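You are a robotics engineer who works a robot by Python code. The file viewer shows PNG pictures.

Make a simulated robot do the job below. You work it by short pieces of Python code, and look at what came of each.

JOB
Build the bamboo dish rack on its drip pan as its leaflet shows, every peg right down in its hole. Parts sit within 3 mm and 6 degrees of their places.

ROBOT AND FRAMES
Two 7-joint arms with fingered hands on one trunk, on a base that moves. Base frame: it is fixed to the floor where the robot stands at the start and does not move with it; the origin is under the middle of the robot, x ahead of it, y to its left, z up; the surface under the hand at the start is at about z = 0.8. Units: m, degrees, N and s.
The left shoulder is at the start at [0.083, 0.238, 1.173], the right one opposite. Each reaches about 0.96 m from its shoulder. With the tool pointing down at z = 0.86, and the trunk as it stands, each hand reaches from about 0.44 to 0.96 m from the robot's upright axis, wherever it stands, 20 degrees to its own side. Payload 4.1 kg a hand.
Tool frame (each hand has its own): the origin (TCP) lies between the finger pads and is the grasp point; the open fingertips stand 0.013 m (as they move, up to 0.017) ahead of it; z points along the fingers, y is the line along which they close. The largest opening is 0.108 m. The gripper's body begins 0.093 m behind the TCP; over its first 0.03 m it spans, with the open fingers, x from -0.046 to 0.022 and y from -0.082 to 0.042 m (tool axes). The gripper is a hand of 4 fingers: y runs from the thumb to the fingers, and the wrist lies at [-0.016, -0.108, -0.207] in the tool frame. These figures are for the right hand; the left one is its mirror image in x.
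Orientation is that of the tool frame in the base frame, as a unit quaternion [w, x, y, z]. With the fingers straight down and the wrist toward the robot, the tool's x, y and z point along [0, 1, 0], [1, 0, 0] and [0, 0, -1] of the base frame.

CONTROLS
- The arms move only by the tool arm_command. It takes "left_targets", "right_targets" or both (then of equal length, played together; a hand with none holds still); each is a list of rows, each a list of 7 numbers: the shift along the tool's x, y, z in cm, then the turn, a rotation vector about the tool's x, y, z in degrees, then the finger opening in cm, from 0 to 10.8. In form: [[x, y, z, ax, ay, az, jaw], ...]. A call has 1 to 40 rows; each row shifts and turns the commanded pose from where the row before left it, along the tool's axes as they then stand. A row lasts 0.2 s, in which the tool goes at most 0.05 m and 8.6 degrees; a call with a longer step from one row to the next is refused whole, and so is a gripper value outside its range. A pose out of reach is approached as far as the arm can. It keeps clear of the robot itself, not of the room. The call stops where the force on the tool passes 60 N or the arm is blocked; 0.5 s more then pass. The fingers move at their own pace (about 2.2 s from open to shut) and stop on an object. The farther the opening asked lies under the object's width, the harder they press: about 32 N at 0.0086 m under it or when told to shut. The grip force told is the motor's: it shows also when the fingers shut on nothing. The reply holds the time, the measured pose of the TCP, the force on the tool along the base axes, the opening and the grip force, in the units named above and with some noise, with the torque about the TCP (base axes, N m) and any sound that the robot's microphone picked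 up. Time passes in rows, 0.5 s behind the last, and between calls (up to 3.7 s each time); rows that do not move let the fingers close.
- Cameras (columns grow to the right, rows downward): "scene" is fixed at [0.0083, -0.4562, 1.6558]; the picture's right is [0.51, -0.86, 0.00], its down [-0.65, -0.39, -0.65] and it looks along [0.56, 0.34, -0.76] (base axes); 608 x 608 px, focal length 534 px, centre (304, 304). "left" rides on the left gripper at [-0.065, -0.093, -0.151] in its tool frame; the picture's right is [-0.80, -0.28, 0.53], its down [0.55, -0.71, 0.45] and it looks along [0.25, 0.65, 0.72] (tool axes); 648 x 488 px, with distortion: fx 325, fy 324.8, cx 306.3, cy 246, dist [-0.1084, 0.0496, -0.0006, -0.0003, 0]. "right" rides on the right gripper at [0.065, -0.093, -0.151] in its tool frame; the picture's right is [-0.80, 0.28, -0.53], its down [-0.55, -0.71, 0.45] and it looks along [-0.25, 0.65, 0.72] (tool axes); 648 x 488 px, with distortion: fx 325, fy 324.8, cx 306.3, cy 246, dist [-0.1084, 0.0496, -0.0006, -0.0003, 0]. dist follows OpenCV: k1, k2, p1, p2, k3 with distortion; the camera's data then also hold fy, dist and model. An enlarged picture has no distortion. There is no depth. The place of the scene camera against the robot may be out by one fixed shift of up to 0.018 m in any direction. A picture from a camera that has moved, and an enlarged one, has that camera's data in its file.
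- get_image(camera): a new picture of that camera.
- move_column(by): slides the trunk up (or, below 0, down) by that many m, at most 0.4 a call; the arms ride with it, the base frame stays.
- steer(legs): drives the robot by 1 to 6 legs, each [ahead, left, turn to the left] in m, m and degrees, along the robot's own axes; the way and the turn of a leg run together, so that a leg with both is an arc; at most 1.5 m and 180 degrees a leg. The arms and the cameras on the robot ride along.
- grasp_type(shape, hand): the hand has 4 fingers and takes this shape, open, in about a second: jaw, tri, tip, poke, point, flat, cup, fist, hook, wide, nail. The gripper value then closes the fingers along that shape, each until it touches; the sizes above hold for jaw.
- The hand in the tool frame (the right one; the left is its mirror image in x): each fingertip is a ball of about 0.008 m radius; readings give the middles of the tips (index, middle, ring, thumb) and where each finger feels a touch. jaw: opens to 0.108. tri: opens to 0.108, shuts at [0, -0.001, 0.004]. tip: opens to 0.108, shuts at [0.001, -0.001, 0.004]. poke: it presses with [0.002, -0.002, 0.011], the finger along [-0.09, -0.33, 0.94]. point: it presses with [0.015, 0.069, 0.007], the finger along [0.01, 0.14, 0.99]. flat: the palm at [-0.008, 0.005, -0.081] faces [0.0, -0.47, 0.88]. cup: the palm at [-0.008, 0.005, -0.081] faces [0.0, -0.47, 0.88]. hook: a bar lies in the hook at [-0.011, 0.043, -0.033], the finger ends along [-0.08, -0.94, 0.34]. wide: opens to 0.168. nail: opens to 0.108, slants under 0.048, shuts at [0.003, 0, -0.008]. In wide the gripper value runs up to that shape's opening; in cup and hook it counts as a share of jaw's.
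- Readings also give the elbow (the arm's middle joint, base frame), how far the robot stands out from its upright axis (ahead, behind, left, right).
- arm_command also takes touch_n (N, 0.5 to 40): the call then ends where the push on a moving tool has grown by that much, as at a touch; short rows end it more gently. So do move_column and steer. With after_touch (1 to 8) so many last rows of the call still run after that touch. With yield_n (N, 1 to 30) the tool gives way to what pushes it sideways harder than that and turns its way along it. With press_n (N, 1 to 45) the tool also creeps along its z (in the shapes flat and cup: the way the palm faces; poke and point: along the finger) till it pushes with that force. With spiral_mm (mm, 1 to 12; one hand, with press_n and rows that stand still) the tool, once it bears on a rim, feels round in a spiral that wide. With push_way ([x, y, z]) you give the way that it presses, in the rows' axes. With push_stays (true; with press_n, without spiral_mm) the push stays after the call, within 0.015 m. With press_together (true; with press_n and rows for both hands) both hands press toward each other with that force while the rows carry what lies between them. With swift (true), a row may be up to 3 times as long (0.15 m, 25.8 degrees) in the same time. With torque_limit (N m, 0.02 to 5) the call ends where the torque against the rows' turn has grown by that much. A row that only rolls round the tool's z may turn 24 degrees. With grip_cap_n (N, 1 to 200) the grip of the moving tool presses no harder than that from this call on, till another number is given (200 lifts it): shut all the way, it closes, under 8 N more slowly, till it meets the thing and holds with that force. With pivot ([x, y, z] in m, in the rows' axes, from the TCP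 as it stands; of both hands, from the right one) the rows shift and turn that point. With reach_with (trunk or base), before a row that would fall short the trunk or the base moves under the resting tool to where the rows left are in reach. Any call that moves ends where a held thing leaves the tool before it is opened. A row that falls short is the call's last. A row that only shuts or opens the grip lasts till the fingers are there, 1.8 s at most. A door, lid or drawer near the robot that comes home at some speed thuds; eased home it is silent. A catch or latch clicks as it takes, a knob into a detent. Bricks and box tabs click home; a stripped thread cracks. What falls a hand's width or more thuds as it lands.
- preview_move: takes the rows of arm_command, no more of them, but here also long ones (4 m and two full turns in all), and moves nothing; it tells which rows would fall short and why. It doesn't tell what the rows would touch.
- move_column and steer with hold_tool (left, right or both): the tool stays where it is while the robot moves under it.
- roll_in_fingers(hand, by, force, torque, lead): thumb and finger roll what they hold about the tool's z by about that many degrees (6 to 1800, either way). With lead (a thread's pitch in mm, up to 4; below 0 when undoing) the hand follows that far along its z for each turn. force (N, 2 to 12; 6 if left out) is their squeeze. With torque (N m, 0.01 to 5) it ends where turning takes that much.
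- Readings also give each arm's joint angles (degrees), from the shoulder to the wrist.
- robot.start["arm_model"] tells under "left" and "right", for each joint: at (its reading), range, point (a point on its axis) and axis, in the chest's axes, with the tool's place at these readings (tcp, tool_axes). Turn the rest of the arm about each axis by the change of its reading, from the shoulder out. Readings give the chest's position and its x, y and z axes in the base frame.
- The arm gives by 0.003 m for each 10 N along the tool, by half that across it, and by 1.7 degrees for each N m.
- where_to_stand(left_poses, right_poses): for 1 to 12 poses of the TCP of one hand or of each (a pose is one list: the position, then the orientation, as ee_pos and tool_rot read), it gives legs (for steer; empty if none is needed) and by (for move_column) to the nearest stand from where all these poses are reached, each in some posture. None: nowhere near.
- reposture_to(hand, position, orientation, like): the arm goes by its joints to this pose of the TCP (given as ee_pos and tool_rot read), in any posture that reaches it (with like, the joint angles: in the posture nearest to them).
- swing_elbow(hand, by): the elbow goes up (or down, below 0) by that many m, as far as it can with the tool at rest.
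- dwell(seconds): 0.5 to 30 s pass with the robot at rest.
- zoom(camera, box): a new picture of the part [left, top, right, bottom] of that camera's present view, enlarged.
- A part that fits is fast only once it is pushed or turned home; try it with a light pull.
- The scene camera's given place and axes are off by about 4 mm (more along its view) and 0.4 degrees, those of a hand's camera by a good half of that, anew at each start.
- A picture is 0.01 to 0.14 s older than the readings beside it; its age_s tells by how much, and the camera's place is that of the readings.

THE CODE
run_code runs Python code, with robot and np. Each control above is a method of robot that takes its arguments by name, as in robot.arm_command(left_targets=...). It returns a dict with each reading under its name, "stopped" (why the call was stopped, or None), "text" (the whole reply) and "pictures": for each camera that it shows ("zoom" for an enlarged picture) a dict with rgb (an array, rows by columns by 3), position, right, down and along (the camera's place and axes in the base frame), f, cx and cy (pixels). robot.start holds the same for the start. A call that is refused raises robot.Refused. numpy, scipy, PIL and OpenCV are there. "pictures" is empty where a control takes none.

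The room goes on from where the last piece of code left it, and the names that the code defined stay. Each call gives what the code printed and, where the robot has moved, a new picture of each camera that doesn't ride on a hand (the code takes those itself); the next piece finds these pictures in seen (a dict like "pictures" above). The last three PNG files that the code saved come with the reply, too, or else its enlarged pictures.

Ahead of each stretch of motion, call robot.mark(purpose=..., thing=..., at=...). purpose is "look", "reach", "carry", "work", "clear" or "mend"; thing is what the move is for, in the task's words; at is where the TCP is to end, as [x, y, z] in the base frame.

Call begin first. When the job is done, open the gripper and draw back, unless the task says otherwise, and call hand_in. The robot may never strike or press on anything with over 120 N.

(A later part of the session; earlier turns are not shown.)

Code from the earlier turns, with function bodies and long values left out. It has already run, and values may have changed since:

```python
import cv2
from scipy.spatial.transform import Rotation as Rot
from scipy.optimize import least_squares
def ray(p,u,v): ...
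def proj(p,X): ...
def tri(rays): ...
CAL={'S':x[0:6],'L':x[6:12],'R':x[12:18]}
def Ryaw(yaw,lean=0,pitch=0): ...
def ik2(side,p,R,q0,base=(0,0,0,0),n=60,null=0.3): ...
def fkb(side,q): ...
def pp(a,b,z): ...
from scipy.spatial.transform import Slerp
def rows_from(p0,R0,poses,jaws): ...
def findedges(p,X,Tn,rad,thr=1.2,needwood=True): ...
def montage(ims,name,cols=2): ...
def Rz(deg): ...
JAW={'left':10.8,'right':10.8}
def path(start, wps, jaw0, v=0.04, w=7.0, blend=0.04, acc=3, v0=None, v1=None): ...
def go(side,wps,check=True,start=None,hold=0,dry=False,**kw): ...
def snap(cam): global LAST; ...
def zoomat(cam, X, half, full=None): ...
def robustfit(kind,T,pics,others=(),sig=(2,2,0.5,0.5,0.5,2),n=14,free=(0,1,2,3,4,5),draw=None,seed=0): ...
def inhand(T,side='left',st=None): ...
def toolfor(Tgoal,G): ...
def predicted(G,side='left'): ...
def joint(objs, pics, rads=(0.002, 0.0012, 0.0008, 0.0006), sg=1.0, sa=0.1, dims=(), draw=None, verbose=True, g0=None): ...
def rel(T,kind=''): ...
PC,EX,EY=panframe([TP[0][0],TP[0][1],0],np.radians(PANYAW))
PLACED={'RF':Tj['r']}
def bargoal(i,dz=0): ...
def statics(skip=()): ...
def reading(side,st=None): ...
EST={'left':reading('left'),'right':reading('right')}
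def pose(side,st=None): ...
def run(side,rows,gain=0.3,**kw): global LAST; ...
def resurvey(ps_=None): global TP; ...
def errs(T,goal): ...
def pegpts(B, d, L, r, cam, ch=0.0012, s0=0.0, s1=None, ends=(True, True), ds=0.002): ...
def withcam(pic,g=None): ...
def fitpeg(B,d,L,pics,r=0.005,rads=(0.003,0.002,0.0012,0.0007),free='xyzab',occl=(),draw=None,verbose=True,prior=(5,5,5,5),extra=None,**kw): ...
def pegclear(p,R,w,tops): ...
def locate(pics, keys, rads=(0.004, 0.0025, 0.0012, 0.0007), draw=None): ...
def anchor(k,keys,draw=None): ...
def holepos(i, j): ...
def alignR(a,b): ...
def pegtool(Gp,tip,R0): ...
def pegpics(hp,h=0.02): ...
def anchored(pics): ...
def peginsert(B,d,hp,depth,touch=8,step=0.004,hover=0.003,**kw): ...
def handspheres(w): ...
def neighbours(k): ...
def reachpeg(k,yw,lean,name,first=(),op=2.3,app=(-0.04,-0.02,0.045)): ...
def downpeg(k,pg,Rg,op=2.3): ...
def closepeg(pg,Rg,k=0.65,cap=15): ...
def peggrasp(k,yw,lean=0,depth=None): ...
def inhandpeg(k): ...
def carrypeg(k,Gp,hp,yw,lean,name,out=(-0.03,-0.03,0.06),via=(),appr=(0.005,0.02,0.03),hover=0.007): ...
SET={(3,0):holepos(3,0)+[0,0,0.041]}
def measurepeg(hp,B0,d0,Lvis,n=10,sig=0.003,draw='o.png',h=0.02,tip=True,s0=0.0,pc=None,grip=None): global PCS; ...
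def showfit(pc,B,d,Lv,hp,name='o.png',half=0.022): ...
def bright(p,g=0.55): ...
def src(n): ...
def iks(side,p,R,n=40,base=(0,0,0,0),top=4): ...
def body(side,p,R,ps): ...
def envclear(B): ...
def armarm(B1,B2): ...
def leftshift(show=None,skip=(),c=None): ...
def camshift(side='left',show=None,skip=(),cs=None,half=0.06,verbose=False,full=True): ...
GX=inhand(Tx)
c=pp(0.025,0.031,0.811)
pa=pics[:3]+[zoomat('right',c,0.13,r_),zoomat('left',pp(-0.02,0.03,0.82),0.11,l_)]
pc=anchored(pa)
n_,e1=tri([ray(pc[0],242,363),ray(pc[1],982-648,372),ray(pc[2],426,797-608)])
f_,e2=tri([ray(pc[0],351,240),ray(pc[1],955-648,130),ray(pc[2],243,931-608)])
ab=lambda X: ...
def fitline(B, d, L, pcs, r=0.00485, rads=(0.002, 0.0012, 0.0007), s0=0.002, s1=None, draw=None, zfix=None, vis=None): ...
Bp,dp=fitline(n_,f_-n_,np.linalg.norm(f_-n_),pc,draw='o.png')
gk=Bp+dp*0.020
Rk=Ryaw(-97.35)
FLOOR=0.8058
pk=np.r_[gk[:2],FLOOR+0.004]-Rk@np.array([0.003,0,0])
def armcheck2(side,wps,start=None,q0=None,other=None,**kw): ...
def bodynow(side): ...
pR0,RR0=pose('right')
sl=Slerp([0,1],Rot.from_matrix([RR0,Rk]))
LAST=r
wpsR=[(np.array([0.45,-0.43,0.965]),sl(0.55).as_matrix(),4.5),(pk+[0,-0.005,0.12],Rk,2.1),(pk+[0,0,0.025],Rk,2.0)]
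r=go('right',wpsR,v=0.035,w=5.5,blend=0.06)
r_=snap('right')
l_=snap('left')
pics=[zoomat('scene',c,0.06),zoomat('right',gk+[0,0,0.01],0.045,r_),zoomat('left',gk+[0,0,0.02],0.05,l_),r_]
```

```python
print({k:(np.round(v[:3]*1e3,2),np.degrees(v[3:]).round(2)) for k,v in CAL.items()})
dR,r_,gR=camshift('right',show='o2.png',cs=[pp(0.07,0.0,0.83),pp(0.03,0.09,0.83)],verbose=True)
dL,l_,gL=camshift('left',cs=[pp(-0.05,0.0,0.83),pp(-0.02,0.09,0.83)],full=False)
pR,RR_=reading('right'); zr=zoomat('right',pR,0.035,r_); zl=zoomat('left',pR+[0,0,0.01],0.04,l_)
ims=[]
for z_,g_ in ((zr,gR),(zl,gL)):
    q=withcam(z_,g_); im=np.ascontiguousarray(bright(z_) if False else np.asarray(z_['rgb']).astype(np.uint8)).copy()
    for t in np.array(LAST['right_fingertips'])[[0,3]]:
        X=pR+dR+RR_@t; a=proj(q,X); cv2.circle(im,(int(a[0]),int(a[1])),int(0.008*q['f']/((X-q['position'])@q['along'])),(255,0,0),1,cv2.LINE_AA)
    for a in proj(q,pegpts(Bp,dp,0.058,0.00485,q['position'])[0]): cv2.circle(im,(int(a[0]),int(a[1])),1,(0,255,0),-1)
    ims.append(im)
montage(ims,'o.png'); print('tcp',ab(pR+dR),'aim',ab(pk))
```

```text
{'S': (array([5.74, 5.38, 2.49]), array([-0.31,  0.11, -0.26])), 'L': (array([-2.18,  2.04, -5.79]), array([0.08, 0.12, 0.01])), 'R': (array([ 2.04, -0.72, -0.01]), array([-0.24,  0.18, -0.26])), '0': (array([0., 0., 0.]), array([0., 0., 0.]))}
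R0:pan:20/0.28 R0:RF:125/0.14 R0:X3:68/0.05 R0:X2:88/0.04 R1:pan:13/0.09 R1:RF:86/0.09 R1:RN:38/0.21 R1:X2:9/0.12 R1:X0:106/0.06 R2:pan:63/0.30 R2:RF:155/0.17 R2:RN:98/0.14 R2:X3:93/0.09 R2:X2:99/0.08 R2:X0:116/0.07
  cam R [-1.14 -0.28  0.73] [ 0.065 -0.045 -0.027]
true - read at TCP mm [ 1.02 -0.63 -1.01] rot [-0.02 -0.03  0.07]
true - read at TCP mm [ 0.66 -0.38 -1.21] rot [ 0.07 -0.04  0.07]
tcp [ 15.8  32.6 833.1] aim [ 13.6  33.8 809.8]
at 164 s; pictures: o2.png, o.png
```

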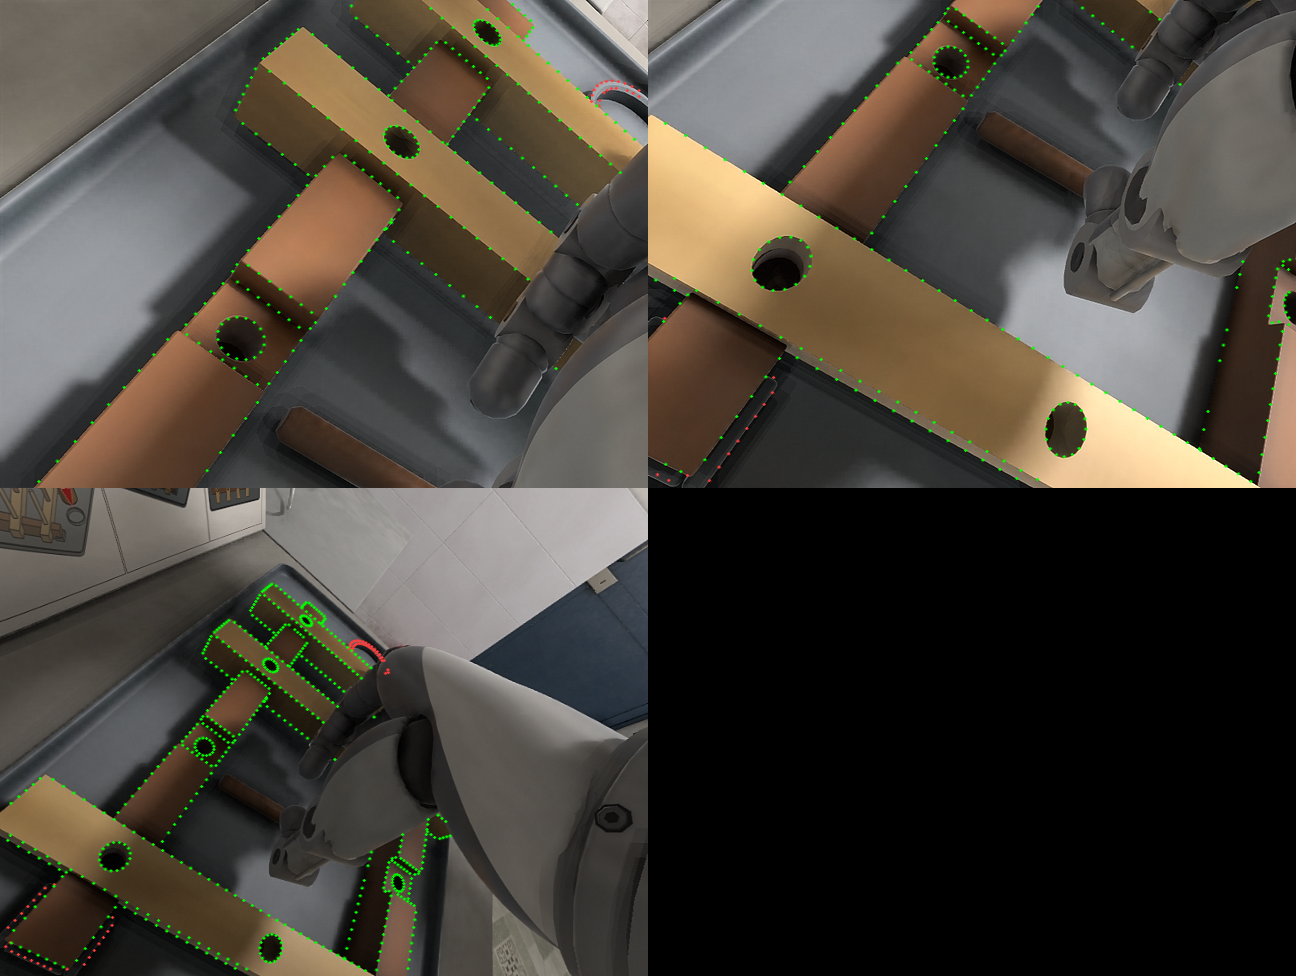

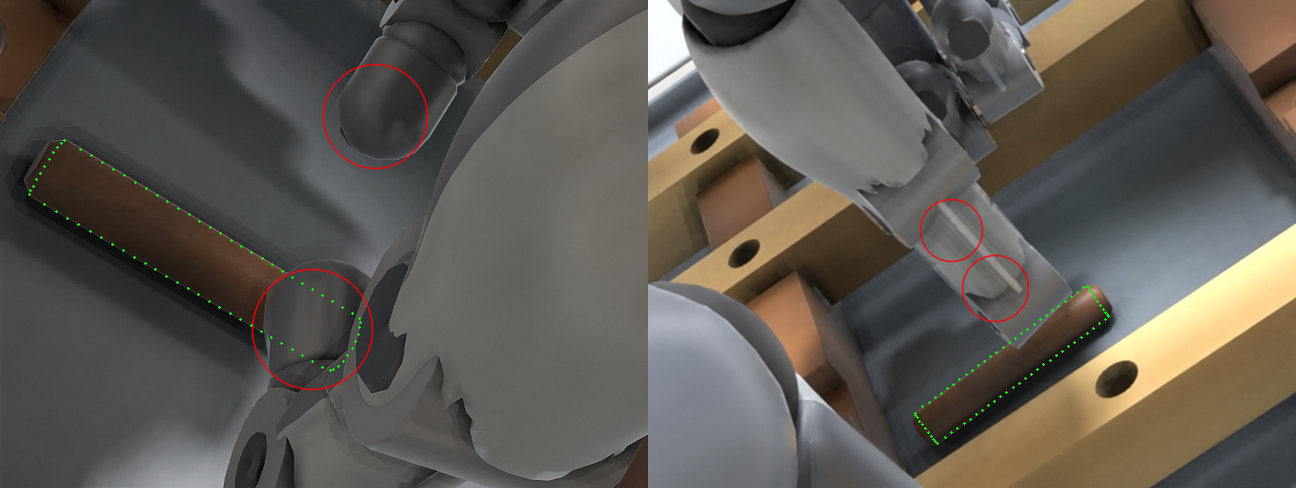

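```python
EST['right']=(pR+dR,EST['right'][1]); p0,R0=pose('right'); pk2=pk+EY*0.0007
poses=[(p0+(pk2-p0)*np.array([h,h,s]),Rk) for h,s in ((0.6,0.2),(1,0.55),(1,0.85),(1,1))]
r=run('right',rows_from(p0,R0,poses,[2.0]*4),gain=0.0)
r=run('right',[[0,0,0,0,0,0,2.0]]*4,press_n=3); print(r['right_fingertips'])
assert r['right_ee_pos'][2]<0.8125
r=run('right',[[0,0,0,0,0,0,0]]*3,press_n=3,grip_cap_n=5); print(r['right_fingertips'])
r_=snap('right'); l_=snap('left')
montage([zoomat('right',gk+[0.01,0,0.003],0.035,r_),zoomat('left',gk+[0.005,0,0.005],0.04,l_)],'o.png')
```

```text
t 165.2 stop None pos [ 0.4927 -0.2383  0.811 ] yaw -97.57 z [ 0.002 -0.004 -1.   ] F [0.0, 0.0, -0.5] T [-0.03, 0.0, 0.01] w 0.0206 grip 0.1 q [81.1, 48.6, -97.6, 104.1, -101.7, 100.3, -9.0]
    left_touch: [[-0.0092, 0.01, 0.0046], [0.0102, 0.0076, 0.005], [0.0265, 0.007, -0.0012], [0.0012, -0.0135, 0.0031]]
    right joints allow a turn about the tool's z of: [200.0, -190.0]
   reading-cmd mm [-1.8  0.7  1.2]
t 166.5 stop None pos [ 0.4935 -0.2385  0.8075] yaw -97.57 z [ 0.002 -0.004 -1.   ] F [-0.8, -0.3, -0.8] T [-0.01, -0.02, 0.0] w 0.0206 grip 0.1 q [80.8, 48.4, -97.7, 103.8, -102.1, 100.0, -9.1]
    left_mean force: [0.13, -0.06, -0.67]
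    left_touch: [[-0.009, 0.0102, 0.004], [0.0083, 0.0084, 0.0043], [0.0273, 0.0075, -0.0005], [0.0016, -0.0126, 0.0034]]
    right_mean force: [0.09, 0.34, -0.05]
    right joints allow a turn about the tool's z of: [200.0, -190.0]
   reading-cmd mm [-1.   0.5 -2.3]
[[0.0025, 0.0182, -0.0072], [-0.0098, -0.0039, -0.0509], [-0.0269, -0.0075, -0.0587], [0.0014, -0.0182, -0.0092]]
t 169.2 stop None pos [ 0.4939 -0.2382  0.8068] yaw -97.57 z [ 0.002 -0.004 -1.   ] F [0.5, -0.4, 2.9] T [-0.02, -0.04, 0.0] w 0.0049 grip 4.4 q [80.7, 48.3, -97.7, 103.8, -102.1, 100.0, -8.9]
    left_mean force: [0.05, -0.03, -0.66]
    left_touch: [[-0.0094, 0.0102, 0.0043], [0.009, 0.0094, 0.0041], [0.0269, 0.0081, -0.0001], [0.0011, -0.0133, 0.0028]]
    right_mean force: [0.58, -0.73, 2.54]
    right_touch: [[0.0032, 0.0039, -0.0049], -, -, [-0.0005, -0.005, -0.0041]]
    right joints allow a turn about the tool's z of: [200.0, -190.0]
   reading-cmd mm [ 0.4  0.3 -0.7]
[[0.0029, 0.0086, -0.0076], [-0.0093, -0.0027, -0.0609], [-0.0276, -0.0042, -0.0699], [0.0019, -0.01, -0.009]]
at 169 s; pictures: scene, o.png
```

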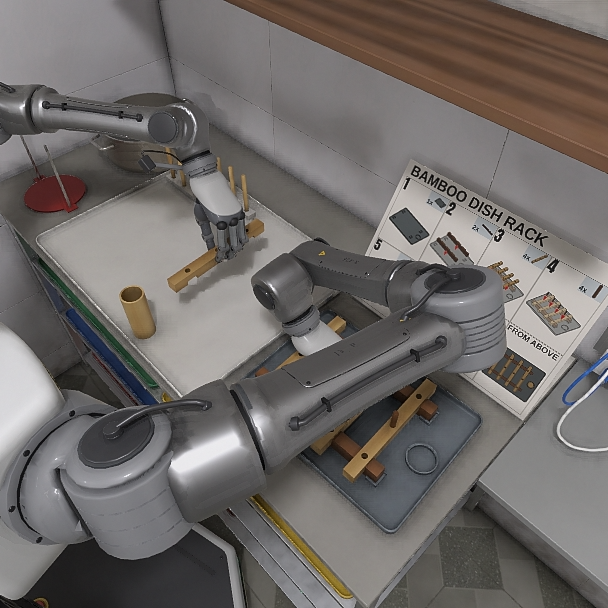

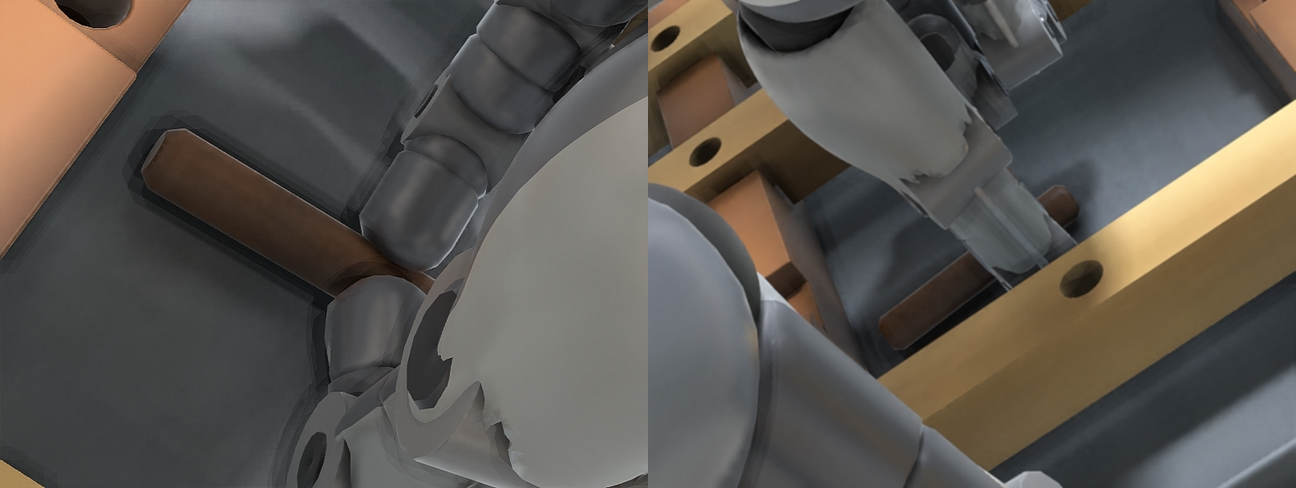

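```python
r=run('right',[[0,0,-0.8,0,0,0,0]]*3); print(r['right_fingertips'])
r_=snap('right'); l_=snap('left'); pR,RR_=reading('right')
zr=zoomat('right',pR+[0.01,0,0.003],0.035,r_); zl=zoomat('left',pR+[0.005,0,0.005],0.04,l_)
montage([zr,zl],'o.png')
```

```text
t 170.5 stop None pos [ 0.4927 -0.2395  0.8295] yaw -97.57 z [ 0.002 -0.004 -1.   ] F [0.2, -0.1, -0.1] T [0.03, 0.0, 0.03] w 0.0045 grip 5.0 q [82.5, 49.7, -96.8, 105.3, -100.4, 101.5, -9.3]
    left_touch: [[-0.0087, 0.0106, 0.0039], [0.0094, 0.0094, 0.0037], [0.0269, 0.0059, -0.0006], [0.0012, -0.0131, 0.0029]]
    right_touch: [[0.0012, 0.0037, -0.0045], -, -, [-0.0011, -0.0046, -0.0025]]
    right joints allow a turn about the tool's z of: [200.0, -190.0]
   reading-cmd mm [-1.2 -1.4 -1.3]
[[0.0029, 0.0086, -0.0076], [-0.0093, -0.0027, -0.0609], [-0.0276, -0.0042, -0.0699], [0.0019, -0.01, -0.009]]
at 170 s; pictures: scene, o.png
```

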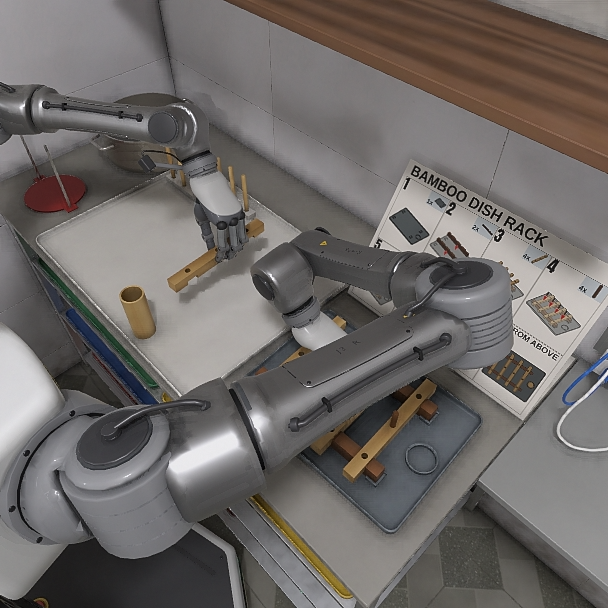

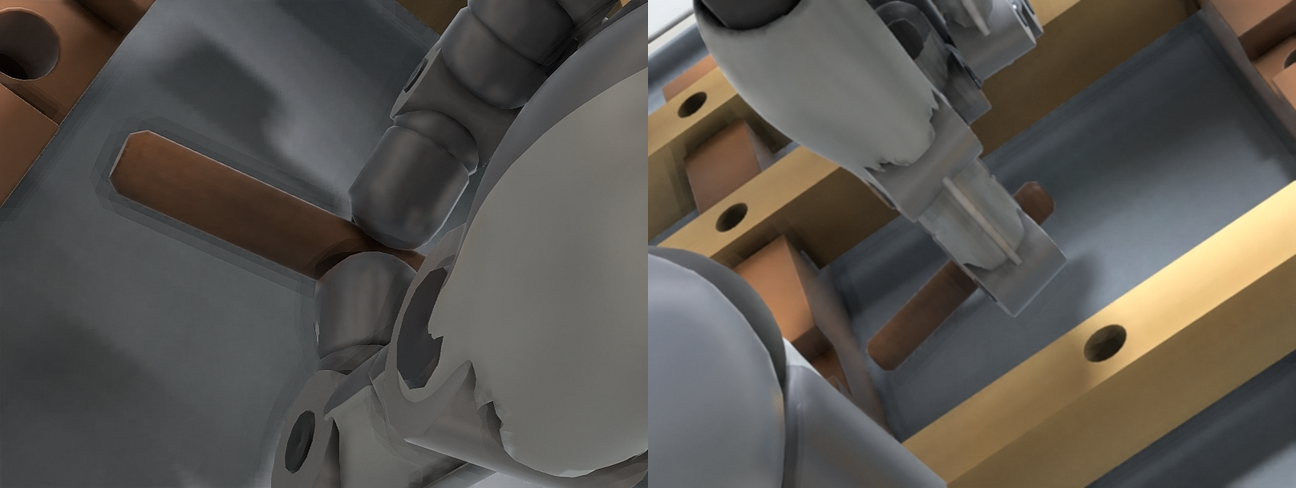

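```python
box_=None
def rzoom():
    p=robot.zoom(camera='right',box=[215,255,345,353])['pictures']['zoom']; p['cam']='R'; return p
z1=rzoom(); 
r=robot.dwell(seconds=2.5); LAST=r; print(r['time'],r['right_fingertips'],r['right_touch'],r['right_gripper_width'])
z2=rzoom(); l_=snap('left'); zl2=zoomat('left',pR+[0.005,0,0.005],0.04,l_)
df=np.clip(128+3*(np.asarray(z2['rgb']).astype(int)-np.asarray(z1['rgb']).astype(int)),0,255)
montage([z1,z2,df,zl2],'o.png')
```

```text
173.0 [[0.0032, 0.0091, -0.0074], [-0.0093, -0.0027, -0.0609], [-0.0276, -0.0042, -0.0699], [0.0013, -0.0097, -0.0087]] [[0.0014, 0.0033, -0.0052], None, None, [-0.0013, -0.004, -0.0023]] 0.0024
at 173 s; pictures: scene, o.png
```

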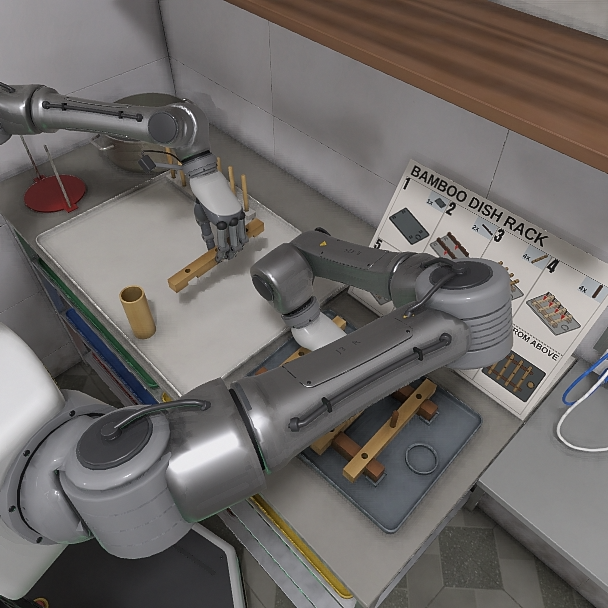

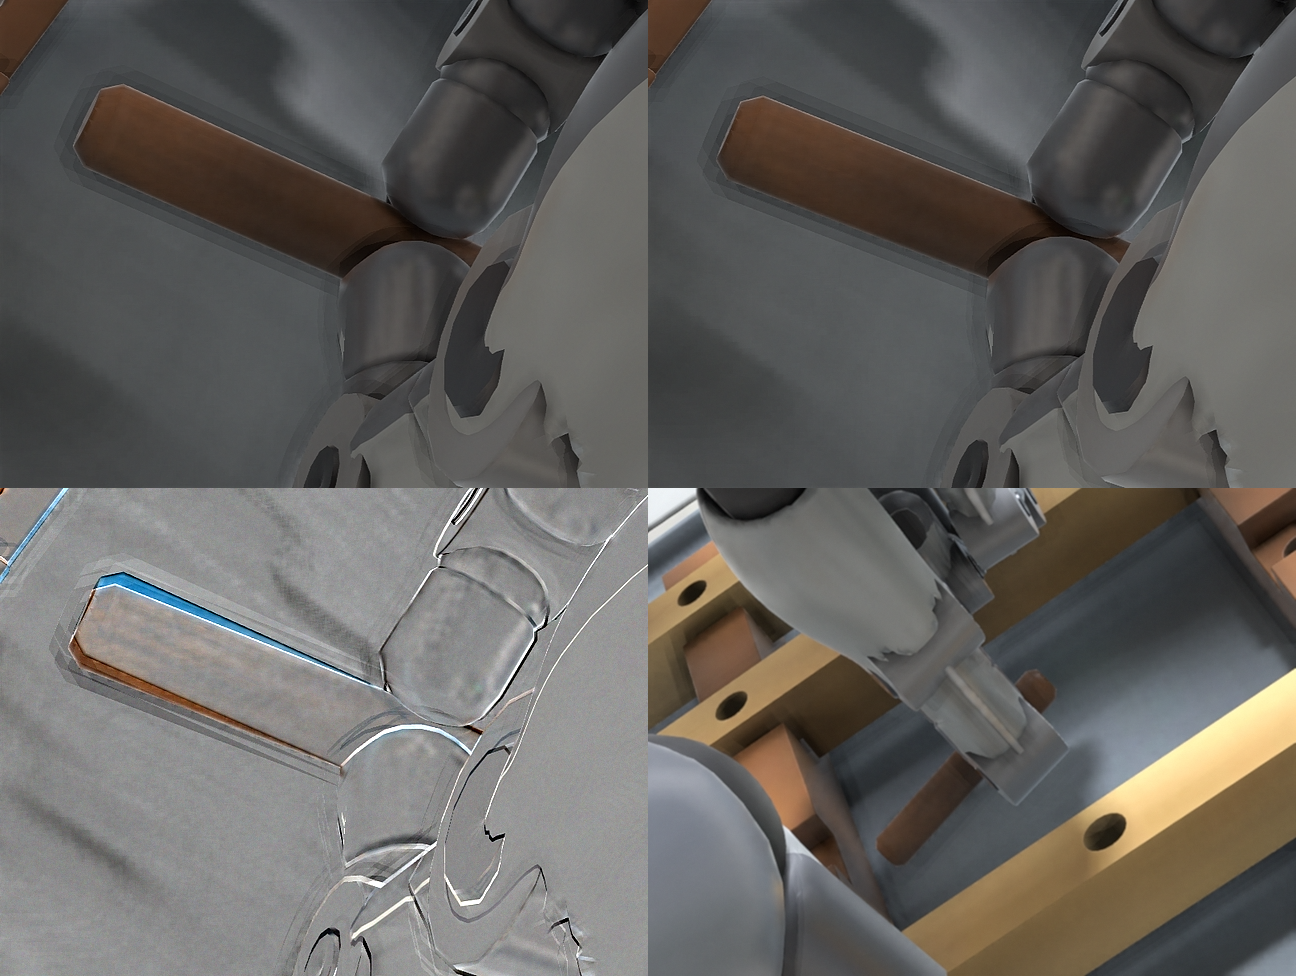

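```python
dR,r_,gR=camshift('right',cs=[pp(0.07,0.0,0.83),pp(0.03,0.09,0.83)])
dL,l_,gL=camshift('left',cs=[pp(-0.05,0.0,0.83),pp(-0.02,0.09,0.83)],full=False)
pR,RR_=reading('right'); z2=rzoom(); zl2=zoomat('left',pR+[0.005,0,0.005],0.04,l_)
qs=[withcam(z2,gR),withcam(zl2,gL)]
fe,e1=tri([ray(qs[0],733-648+4,132),ray(qs[1],890-648,853-488)]); print(ab(fe),e1)
c_=pR+dR+RR_@np.array([0.002,-0.0004,-0.004]); d0=(c_-fe)/np.linalg.norm(c_-fe)
B1,d1=fitline(fe,d0,0.06,qs,s0=0.003,s1=0.028,draw='o.png')
print('free end in tool',(RR_.T@(B1-pR-dR)*1e3).round(1),'axis',(RR_.T@-d1).round(3),'grip point',(RR_.T@(B1+d1*0.039-pR-dR)*1e3).round(1))
```

```text
true - read at TCP mm [ 1.3  -0.44 -0.28] rot [-0.03 -0.   -0.12]
true - read at TCP mm [ 0.71 -0.44 -1.19] rot [ 0.09 -0.04  0.07]
[ 53.3  40.5 822.7] [0.0005528780015499834, 0.0005528780015500272]
line [ 0.535  -0.2408  0.8242] [-0.98   0.043  0.192] [(0, 26, 0.08), (1, 26, 0.28)]
free end in tool [40.1 -3.5  4.8] axis [ 0.977 -0.087  0.194] grip point [ 2.  -0.1 -2.7]
at 173 s; pictures: o.png
```

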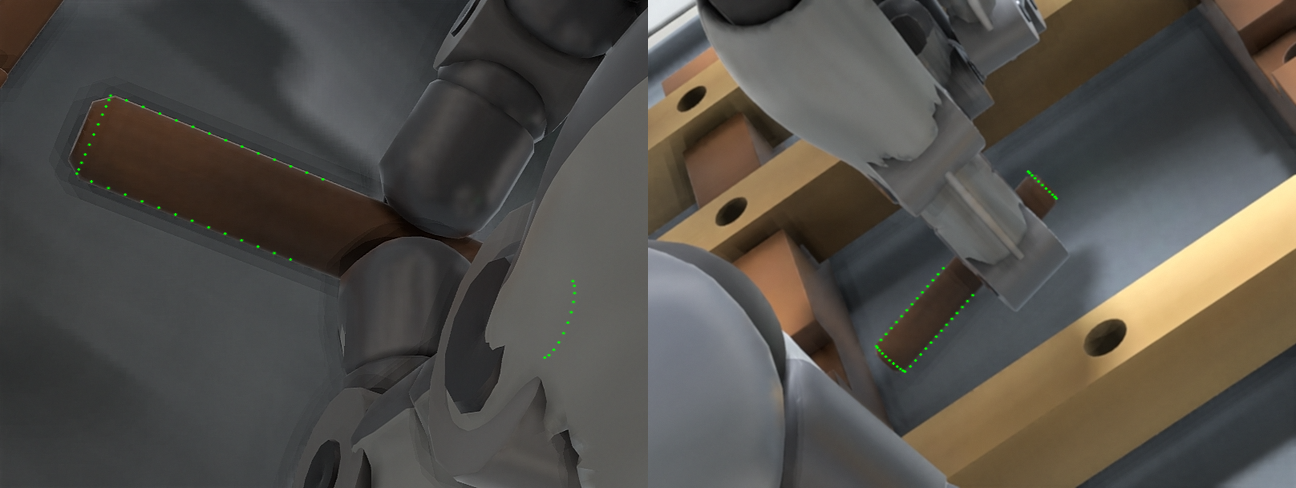

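```python
zs=[rzoom()]
for i in range(3):
    r=robot.dwell(seconds=1.0); LAST=r; print(r['time'],np.array(r['right_fingertips'])[[0,3]].tolist(),r['right_touch'],r['right_gripper_width'],r['right_finger_force'])
    zs.append(rzoom())
    if r['right_gripper_width']<0.0008: break
df=lambda a,b:np.clip(128+3*(np.asarray(b['rgb']).astype(int)-np.asarray(a['rgb']).astype(int)),0,255)
montage([zs[-1]]+[df(a,b) for a,b in zip(zs,zs[1:])],'o.png')
```

```text
174.0 [[0.0032, 0.0091, -0.0074], [0.0013, -0.0097, -0.0087]] [[0.0028, 0.003, -0.0051], None, None, [-0.0009, -0.0039, -0.0017]] 0.0024 5.4
175.0 [[0.0032, 0.0091, -0.0074], [0.0013, -0.0097, -0.0087]] [[0.0019, 0.0041, -0.0047], None, None, [-0.0016, -0.0035, -0.0014]] 0.0024 5.4
176.0 [[0.0032, 0.0091, -0.0074], [0.0013, -0.0097, -0.0087]] [[0.0021, 0.0038, -0.0055], None, None, [-0.0007, -0.0046, -0.002]] 0.0024 5.0
at 176 s; pictures: scene, o.png
```

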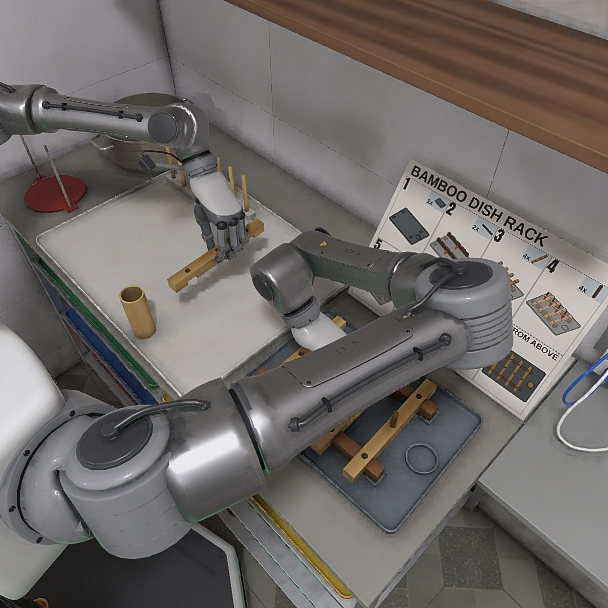

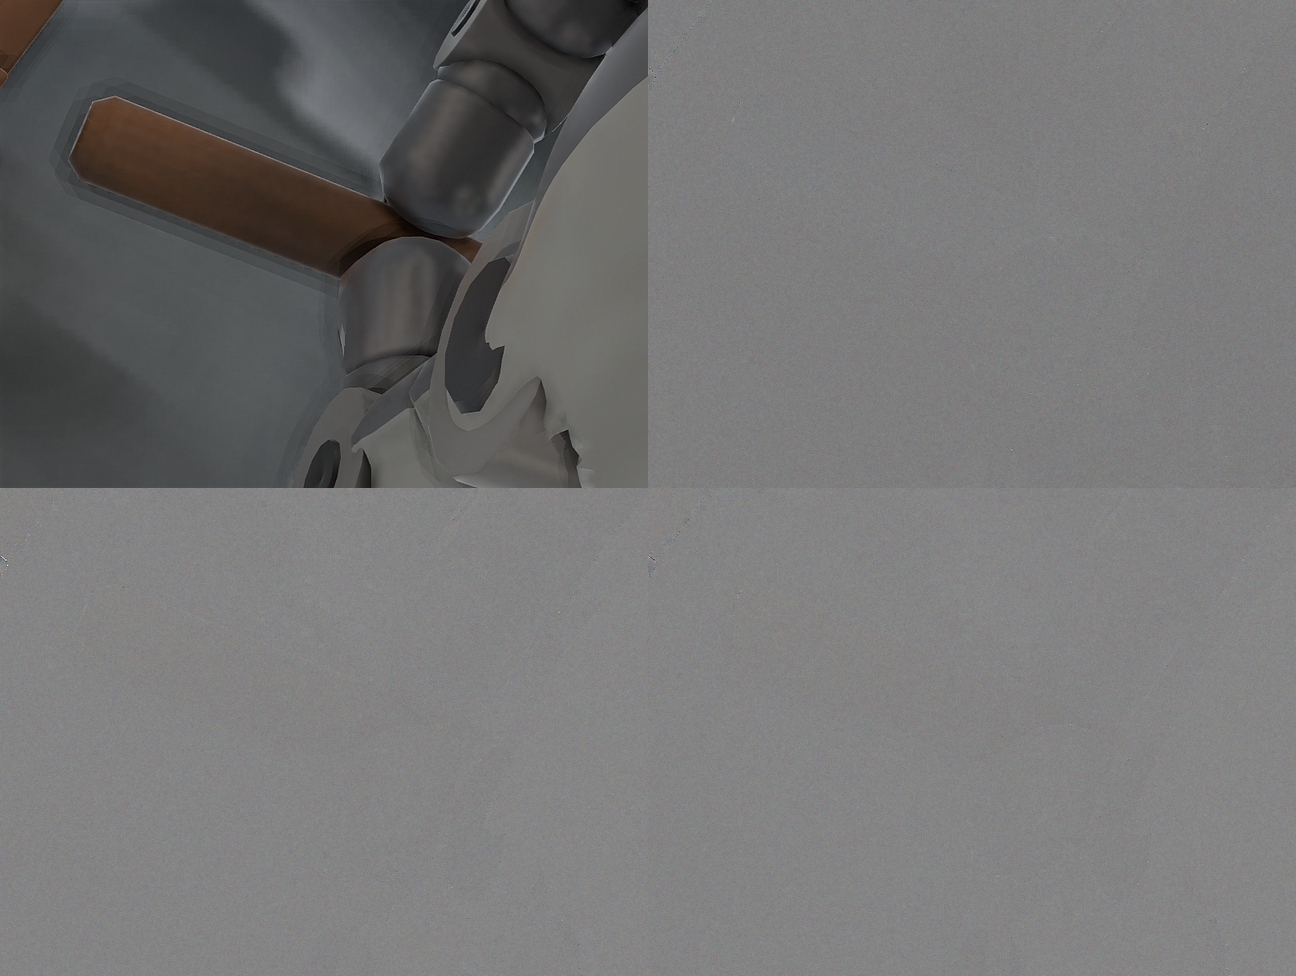

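```python
UPEG=RR_.T@-d1; FPEG=RR_.T@(B1-pR-dR)+UPEG*0.001
EST['right']=(pR+dR,RR_)
SC=np.array([0.008,-0.456,1.656])
def blocked(B,X):
    v=X-SC; t=np.clip((B[0]-SC)@v/(v@v),0,1); return float((np.linalg.norm(B[0]-SC-t[:,None]*v,axis=1)-B[1]).min())
qLs=[84.6,13.6,-83.7,91.2,100.2,-44.5,-16.8]; BLs=body('left',*fkb('left',qLs))
for P_ in ([0.48,-0.47,0.90],[0.46,-0.50,0.90],[0.50,-0.50,0.93]):
  for yw,ln in ((-60,55),(-45,40),(-30,40),(-60,30),(-45,20)):
    q,e,mg,ps=ik2('right',P_,Ryaw(yw,ln),LAST['right_joint angles'],n=50,null=0.05); B=body('right',np.array(P_),Ryaw(yw,ln),ps)
    print(P_,yw,ln,round(mg),round(e,3),q.round(),ps[3].round(2),'view',[round(blocked(B,pp(a,0.035,0.84)),2) for a in (-0.09,0.09)],'armarm',round(armarm(B,BLs),2),min(envclear(B).items(),key=lambda x:x[1]))
```

```text
[0.48, -0.47, 0.9] -60 55 18 0.0 [ -24.   43.   29.  126. -142.   50.  -97.] [-0.05 -0.51  0.92] view [0.11, 0.1] armarm 0.15 ('low', -0.036)
[0.48, -0.47, 0.9] -45 40 0 0.007 [  16.  111.  -46.  128. -164.   29.  -29.] [ 0.1  -0.6   1.29] view [0.05, 0.1] armarm 0.16 ('low', 0.012)
[0.48, -0.47, 0.9] -30 40 14 0.0 [  92.  112. -126.  117. -150.    5.  -60.] [ 0.09 -0.61  1.29] view [0.04, 0.1] armarm 0.17 ('low', 0.012)
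[0.48, -0.47, 0.9] -60 30 13 0.0 [  49.  106.  -71.  131. -146.   54.  -40.] [ 0.12 -0.61  1.27] view [0.04, 0.06] armarm 0.13 ('low', 0.018)
[0.48, -0.47, 0.9] -45 20 19 0.0 [  64.  107.  -86.  125. -135.   45.  -67.] [ 0.12 -0.61  1.28] view [0.04, 0.06] armarm 0.13 ('low', 0.024)
[0.46, -0.5, 0.9] -60 55 12 0.0 [ -38.   69.   24.  125. -152.   35.  -62.] [-0.06 -0.59  1.08] view [0.12, 0.13] armarm 0.19 ('low', 0.0)
[0.46, -0.5, 0.9] -45 40 6 0.0 [ 108.  119. -139.  123. -158.   20.  -49.] [ 0.04 -0.61  1.27] view [0.06, 0.12] armarm 0.19 ('low', 0.012)
[0.46, -0.5, 0.9] -30 40 32 0.0 [  51.  114.  -90.  112. -132.   -5.  -77.] [ 0.08 -0.6   1.3 ] view [0.05, 0.11] armarm 0.21 ('low', 0.012)
[0.46, -0.5, 0.9] -60 30 14 0.0 [  51.  111.  -78.  130. -148.   47.  -40.] [ 0.1  -0.6   1.29] view [0.05, 0.09] armarm 0.16 ('low', 0.018)
[0.46, -0.5, 0.9] -45 20 20 0.0 [  64.  112.  -89.  124. -135.   39.  -71.] [ 0.09 -0.6   1.3 ] view [0.05, 0.08] armarm 0.16 ('low', 0.024)
[0.5, -0.5, 0.93] -60 55 20 0.0 [ -29.   68.   24.  122. -144.   41.  -70.] [-0.03 -0.6   1.06] view [0.11, 0.12] armarm 0.18 ('low', 0.03)
[0.5, -0.5, 0.93] -45 40 16 0.0 [  78.  114. -105.  120. -148.   20.  -50.] [ 0.08 -0.6   1.29] view [0.05, 0.11] armarm 0.19 ('low', 0.042)
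[0.5, -0.5, 0.93] -30 40 28 0.0 [ -23.  119.  -14.  106. -126.   -8.  -72.] [ 0.12 -0.58  1.33] view [0.04, 0.09] armarm 0.2 ('low', 0.042)
[0.5, -0.5, 0.93] -60 30 19 0.0 [  63.  109.  -83.  125. -139.   48.  -49.] [ 0.11 -0.6   1.29] view [0.04, 0.07] armarm 0.16 ('low', 0.048)
[0.5, -0.5, 0.93] -45 20 25 0.0 [  69.  110.  -88.  119. -125.   41.  -80.] [ 0.1  -0.6   1.29] view [0.04, 0.09] armarm 0.16 ('low', 0.054)
at 176 s; pictures: none, as the robot has not moved
```

```python
def plan2(wl,wr,kl={},kr={},dl=0,dr=0):
    P={}
    for side,w_,k_,d_ in (('left',wl,kl,dl),('right',wr,kr,dr)):
        st=pose(side); ps_,js=path(st,w_,JAW[side],**k_); P[side]=([st]*d_+list(ps_),[JAW[side]]*d_+list(js),st)
    n=max(len(v[0]) for v in P.values())
    return {s:(v[0]+[v[0][-1]]*(n-len(v[0])),v[1]+[v[1][-1]]*(n-len(v[1])),v[2]) for s,v in P.items()}
def check2(P,show=False):
    q={s:np.array(LAST[s+'_joint angles'],float) for s in P}; out={s:{} for s in P}; aa=[]; mm={s:99 for s in P}; st={s:0 for s in P}
    for i in range(len(P['left'][0])):
        B={}
        for s in P:
            p,R=P[s][0][i]; q1,e,mg,ps=ik2(s,p,R,q[s],null=0.03,n=20); st[s]=max(st[s],np.abs(q1-q[s]).max()); q[s]=q1; mm[s]=min(mm[s],mg if e<0.002 else -1); B[s]=body(s,p,R,ps)
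            for k,v in envclear(B[s]).items(): out[s][k]=min(out[s].get(k,9),v)
        aa.append(round(armarm(B['left'],B['right']),2))
    for s in P: print(s,'margin',round(mm[s]),'step',round(st[s]),q[s].round(),out[s])
    print('arm-arm',aa); rows={s+'_targets':rows_from(*P[s][2],P[s][0],[float(j) for j in P[s][1]]) for s in P}
    print(len(rows['left_targets']),robot.preview_move(**rows)['text'][:600]); return rows
def run2(rows,gain=0.3,**kw):
    global LAST
    r=robot.arm_command(**rows,**kw); LAST=r
    for side in ('left','right'):
        rw=rows[side+'_targets']; JAW[side]=rw[-1][6]; p,R=EST[side]; pm,Rm_=reading(side)
        for x in rw: p=p+R@np.array(x[:3])/100; R=R@Rot.from_rotvec(np.radians(x[3:6])).as_matrix()
        if r['stopped'] is not None or np.linalg.norm(pm-p)>0.006: EST[side]=(pm,Rm_)
        else: EST[side]=(p+gain*(pm-p),Rot.from_rotvec(gain*Rot.from_matrix(Rm_@R.T).as_rotvec()).as_matrix()@R)
        print(side,'pos',pm,'reading-cmd mm',((pm-p)*1e3).round(1),'F',r[side+'_contact_force'],'w',r[side+'_gripper_width'],'q',r[side+'_joint angles'],'touch',r.get(side+'_touch'))
    print('t',r['time'],'stop',r['stopped'],[l for l in r['text'].split('\n') if 'sound' in l or 'short' in l]); return r
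pRw=np.array([0.50,-0.475,0.925]); RRw=Ryaw(-58,12); p0,R0=pose('right')
wr=[(p0+[0.002,0,0.10],Ryaw(-92,2),0),(pRw+[0,0.1,0.012],Ryaw(-70,8),0),(pRw,RRw,0)]
pH,RH=toolfor(bargoal(1,0.0215),GX); pl,Rl=pose('left')
wl=[(pH+[0.003,0.01,0.06],RH,0),(pH,RH,0)]
P=plan2(wl,wr,dict(v=0.036,blend=0.04),dict(v=0.03,w=5,blend=0.04),dl=7); rows=check2(P)
print('D1 clear',min(np.linalg.norm(p+R@v-SET[(3,0)]) for p,R in P['right'][0] for v in (FPEG,np.zeros(3),np.array([0,0.035,-0.02]),np.array([0,-0.035,-0.015]))))
Hh=np.array([0.57,0.01,0.92]); RRh=Ryaw(-60,55)
armcheck2('right',[(np.array([0.54,-0.2,0.945]),Ryaw(-60,35),0),(Hh,RRh,0)],start=(pRw,RRw),q0=ik2('right',pRw,RRw,LAST['right_joint angles'],null=0.03)[0],v=0.035,blend=0.1)
```

```text
left margin 35 step 5 [ 80.  12. -77.  89.  98. -52. -18.] {'shelf': 0.137, 'wall': 0.256, 'cup': 0.134, 'pegs': 0.192, 'low': -0.011, 'leaf': 0.175}
right margin 18 step 7 [  86.  100. -101.  122. -126.   65.  -64.] {'shelf': 0.056, 'wall': 0.249, 'cup': 0.219, 'pegs': 0.373, 'low': -0.036, 'leaf': 0.139}
arm-arm [0.09, 0.1, 0.1, 0.11, 0.13, 0.16, 0.19, 0.21, 0.22, 0.22, 0.22, 0.21, 0.2, 0.18, 0.15, 0.12, 0.09, 0.1, 0.1, 0.11]
20 every row is in reach
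left fingertips at the last pose, as now bent (base frame): [[0.465, -0.25, 0.859], [0.482, -0.254, 0.856], [0.499, -0.258, 0.858], [0.483, -0.22, 0.86]]
right fingertips at the last pose, as now bent (base frame): [[0.505, -0.481, 0.932], [0.48, -0.484, 0.982], [0.462, -0.492, 0.987], [0.494, -0.466, 0.934]]
D1 clear 0.07165056629012476
right 18 rows; margin 9 max step 9 end q [ 111.   14. -116.  114. -133.   91.   35.] {'shelf': 0.051, 'wall': 0.25, 'cup': 0.083, 'pegs': 0.295, 'low': 0.03, 'leaf': 0.14}
at 176 s; pictures: scene
```

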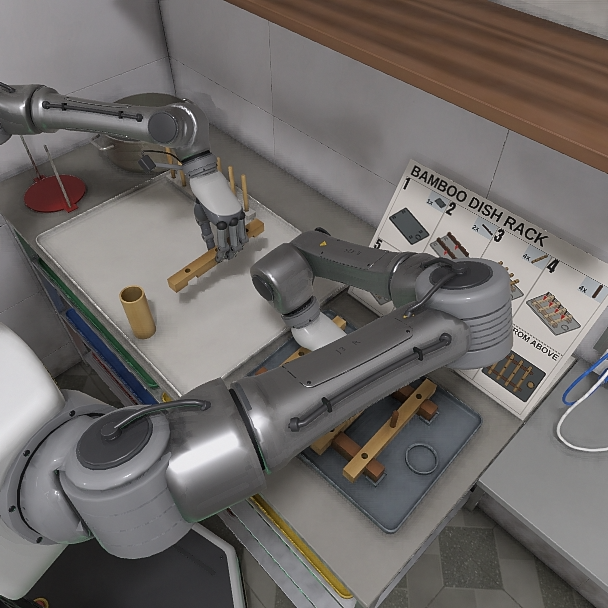

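```python
print(LAST['left_finger_force'],LAST['right_finger_force'])
Tp=predicted(GX); l_=snap('left')
pics=[zoomat('scene',Tp[0]-EX*0.07,0.06),zoomat('scene',Tp[0]+EX*0.07,0.06),zoomat('left',Tp[0]-EX*0.07,0.06,l_),zoomat('left',Tp[0]+EX*0.085,0.05,l_)]
Tn=robustfit('bar',Tp,pics,n=6,sig=(1,1,1,1,1,1)); print('drift',errs(Tn,Tp).round(2))
assert np.abs(errs(Tn,Tp)).max()<3
GX2=inhand(Tn); pH,RH=toolfor(bargoal(1,0.0215),GX2); wl=[(pH+[0.003,0.01,0.06],RH,0),(pH,RH,0)]
P=plan2(wl,wr,dict(v=0.036,blend=0.04),dict(v=0.03,w=5,blend=0.04),dl=7); rows=check2(P)
robot.mark(purpose='mend',thing='second crossbar back into its notches, with the short peg held aside',at=toolfor(bargoal(1),GX2)[0].tolist())
r=run2(rows); print(r['left_finger_force'],r['right_finger_force'])
def barpics(i):
    l=snap('left'); b=(1.5-i)*0.07
    return [zoomat('scene',pp(-0.075,b,0.83),0.04),zoomat('scene',pp(0.075,b,0.83),0.04),zoomat('left',pp(-0.075,b,0.83),0.05,l),zoomat('left',pp(0.085,b,0.83),0.05,l),l]
montage(barpics(1)[:3]+[rzoom()],'o.png')
```

```text
12.4 5.0
score 720
bar [0.5683 0.0664 0.911 ] yaw -11.29 pitch -0.64 roll 1.72 n [128, 100, 111, 79] med 0.06 mm 
drift [-0.03 -0.56  0.7   1.47 -0.17 -0.16]
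left margin 36 step 5 [ 79.  13. -77.  89.  97. -51. -19.] {'shelf': 0.137, 'wall': 0.256, 'cup': 0.131, 'pegs': 0.192, 'low': -0.011, 'leaf': 0.175}
right margin 18 step 7 [  86.  100. -101.  122. -126.   65.  -64.] {'shelf': 0.056, 'wall': 0.249, 'cup': 0.219, 'pegs': 0.373, 'low': -0.036, 'leaf': 0.139}
arm-arm [0.09, 0.1, 0.1, 0.11, 0.13, 0.16, 0.19, 0.21, 0.22, 0.22, 0.22, 0.21, 0.2, 0.19, 0.16, 0.12, 0.1, 0.1, 0.11, 0.11]
20 every row is in reach
left fingertips at the last pose, as now bent (base frame): [[0.465, -0.248, 0.858], [0.483, -0.252, 0.856], [0.499, -0.257, 0.858], [0.483, -0.218, 0.858]]
right fingertips at the last pose, as now bent (base frame): [[0.505, -0.481, 0.932], [0.48, -0.484, 0.982], [0.462, -0.492, 0.987], [0.494, -0.466, 0.934]]
left pos [ 0.4774 -0.2374  0.8607] reading-cmd mm [-0.5 -1.7  0.4] F [0.5, -0.5, -0.8] w 0.0192 q [85.4, 14.2, -82.1, 91.1, 103.3, -45.1, -18.8] touch [[-0.009, 0.0098, 0.0045], [0.0086, 0.0093, 0.0039], [0.027, 0.0081, -0.0003], [0.001, -0.0135, 0.0012]]
right pos [ 0.4992 -0.4743  0.9258] reading-cmd mm [-0.8  0.7  0.8] F [0.4, 0.7, -0.5] w 0.0024 q [95.8, 101.1, -109.7, 123.3, -125.5, 65.3, -64.7] touch [[0.0008, 0.0042, -0.004], None, None, [-0.0009, -0.004, -0.0016]]
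t 181.2 stop None []
12.1 4.9
at 181 s; pictures: scene, o.png
```

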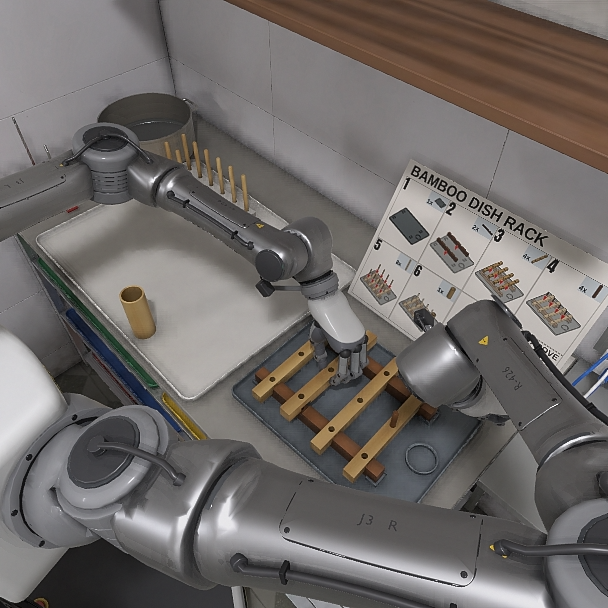

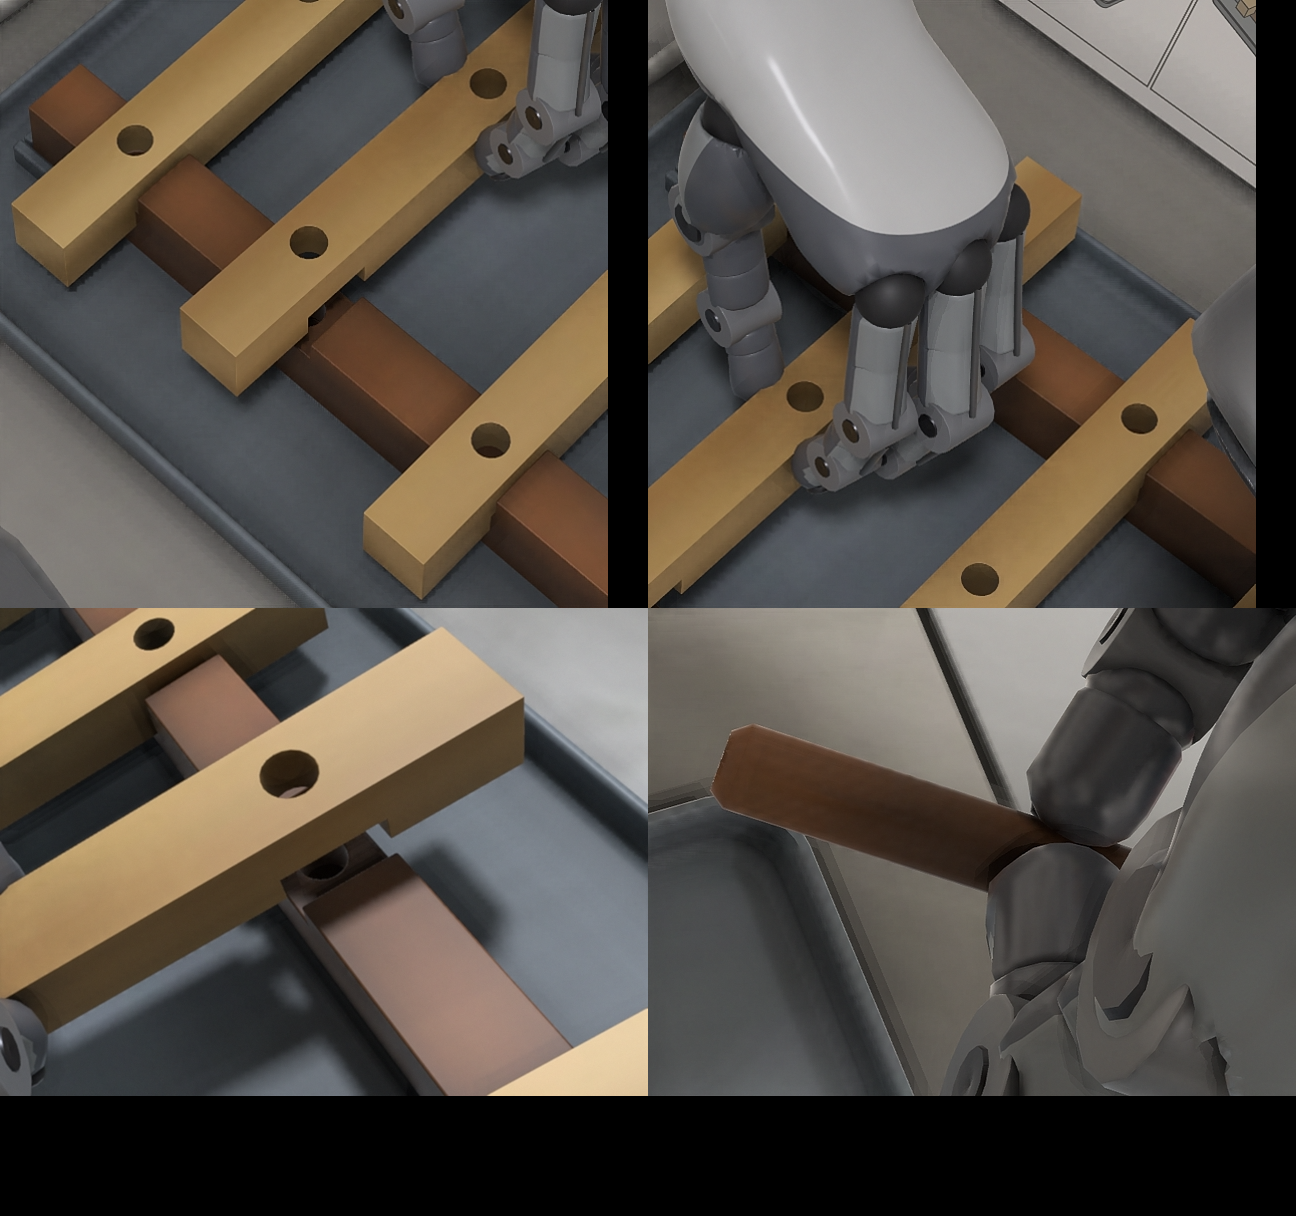

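```python
def measurebar(i,Tp,robust=True,show=(0,1,2,3),free=False,verbose=False):
    pics=barpics(i); oth=[('rail',PLACED['RF']),('rail',PLACED['RN'])]
    o=statics(); o['x']=['bar',Tp,range(6)]
    Tj,gp,_=joint(o,pics,rads=(0.003,0.002,0.0012,0.0008,0.0006),verbose=True,draw='o.png')
    print('   goal',rel(bargoal(i))); return Tj['x']
Tx=measurebar(1,predicted(GX2)); e=errs(Tx,bargoal(1)); print('errs',e.round(2))
```

```text
S0:pan:19/0.09 S0:RN:123/0.06 S0:X2:92/0.03 S0:X0:111/0.02 S0:x:141/0.03 S1:pan:11/0.15 S1:RF:52/0.08 S1:X2:95/0.02 S1:X0:16/0.02 S1:x:94/0.02 L2:RN:58/0.30 L2:X2:58/0.15 L2:X0:6/0.16 L2:x:101/0.04 L3:RF:46/0.14 L3:X2:13/0.12 L3:X0:7/0.14 L3:x:78/0.06 L4:pan:94/0.51 L4:RF:47/0.23 L4:RN:121/0.20 L4:X3:107/0.39 L4:X2:102/0.33 L4:X0:135/0.16 L4:x:193/0.26
  cam L [-0.35 -0.03  1.08] [-0.098 -0.054 -0.016]
   x a 1.21 b 34.52 z 840.00 | yaw -0.80 pitch 0.74 roll -0.59
   goal a 0.12 b 35.39 z 819.50 | yaw 0.25 pitch 0.00 roll 0.00
errs [ 1.09 -0.87 20.5  -0.42  0.85 -1.05]
at 181 s; pictures: o.png
```

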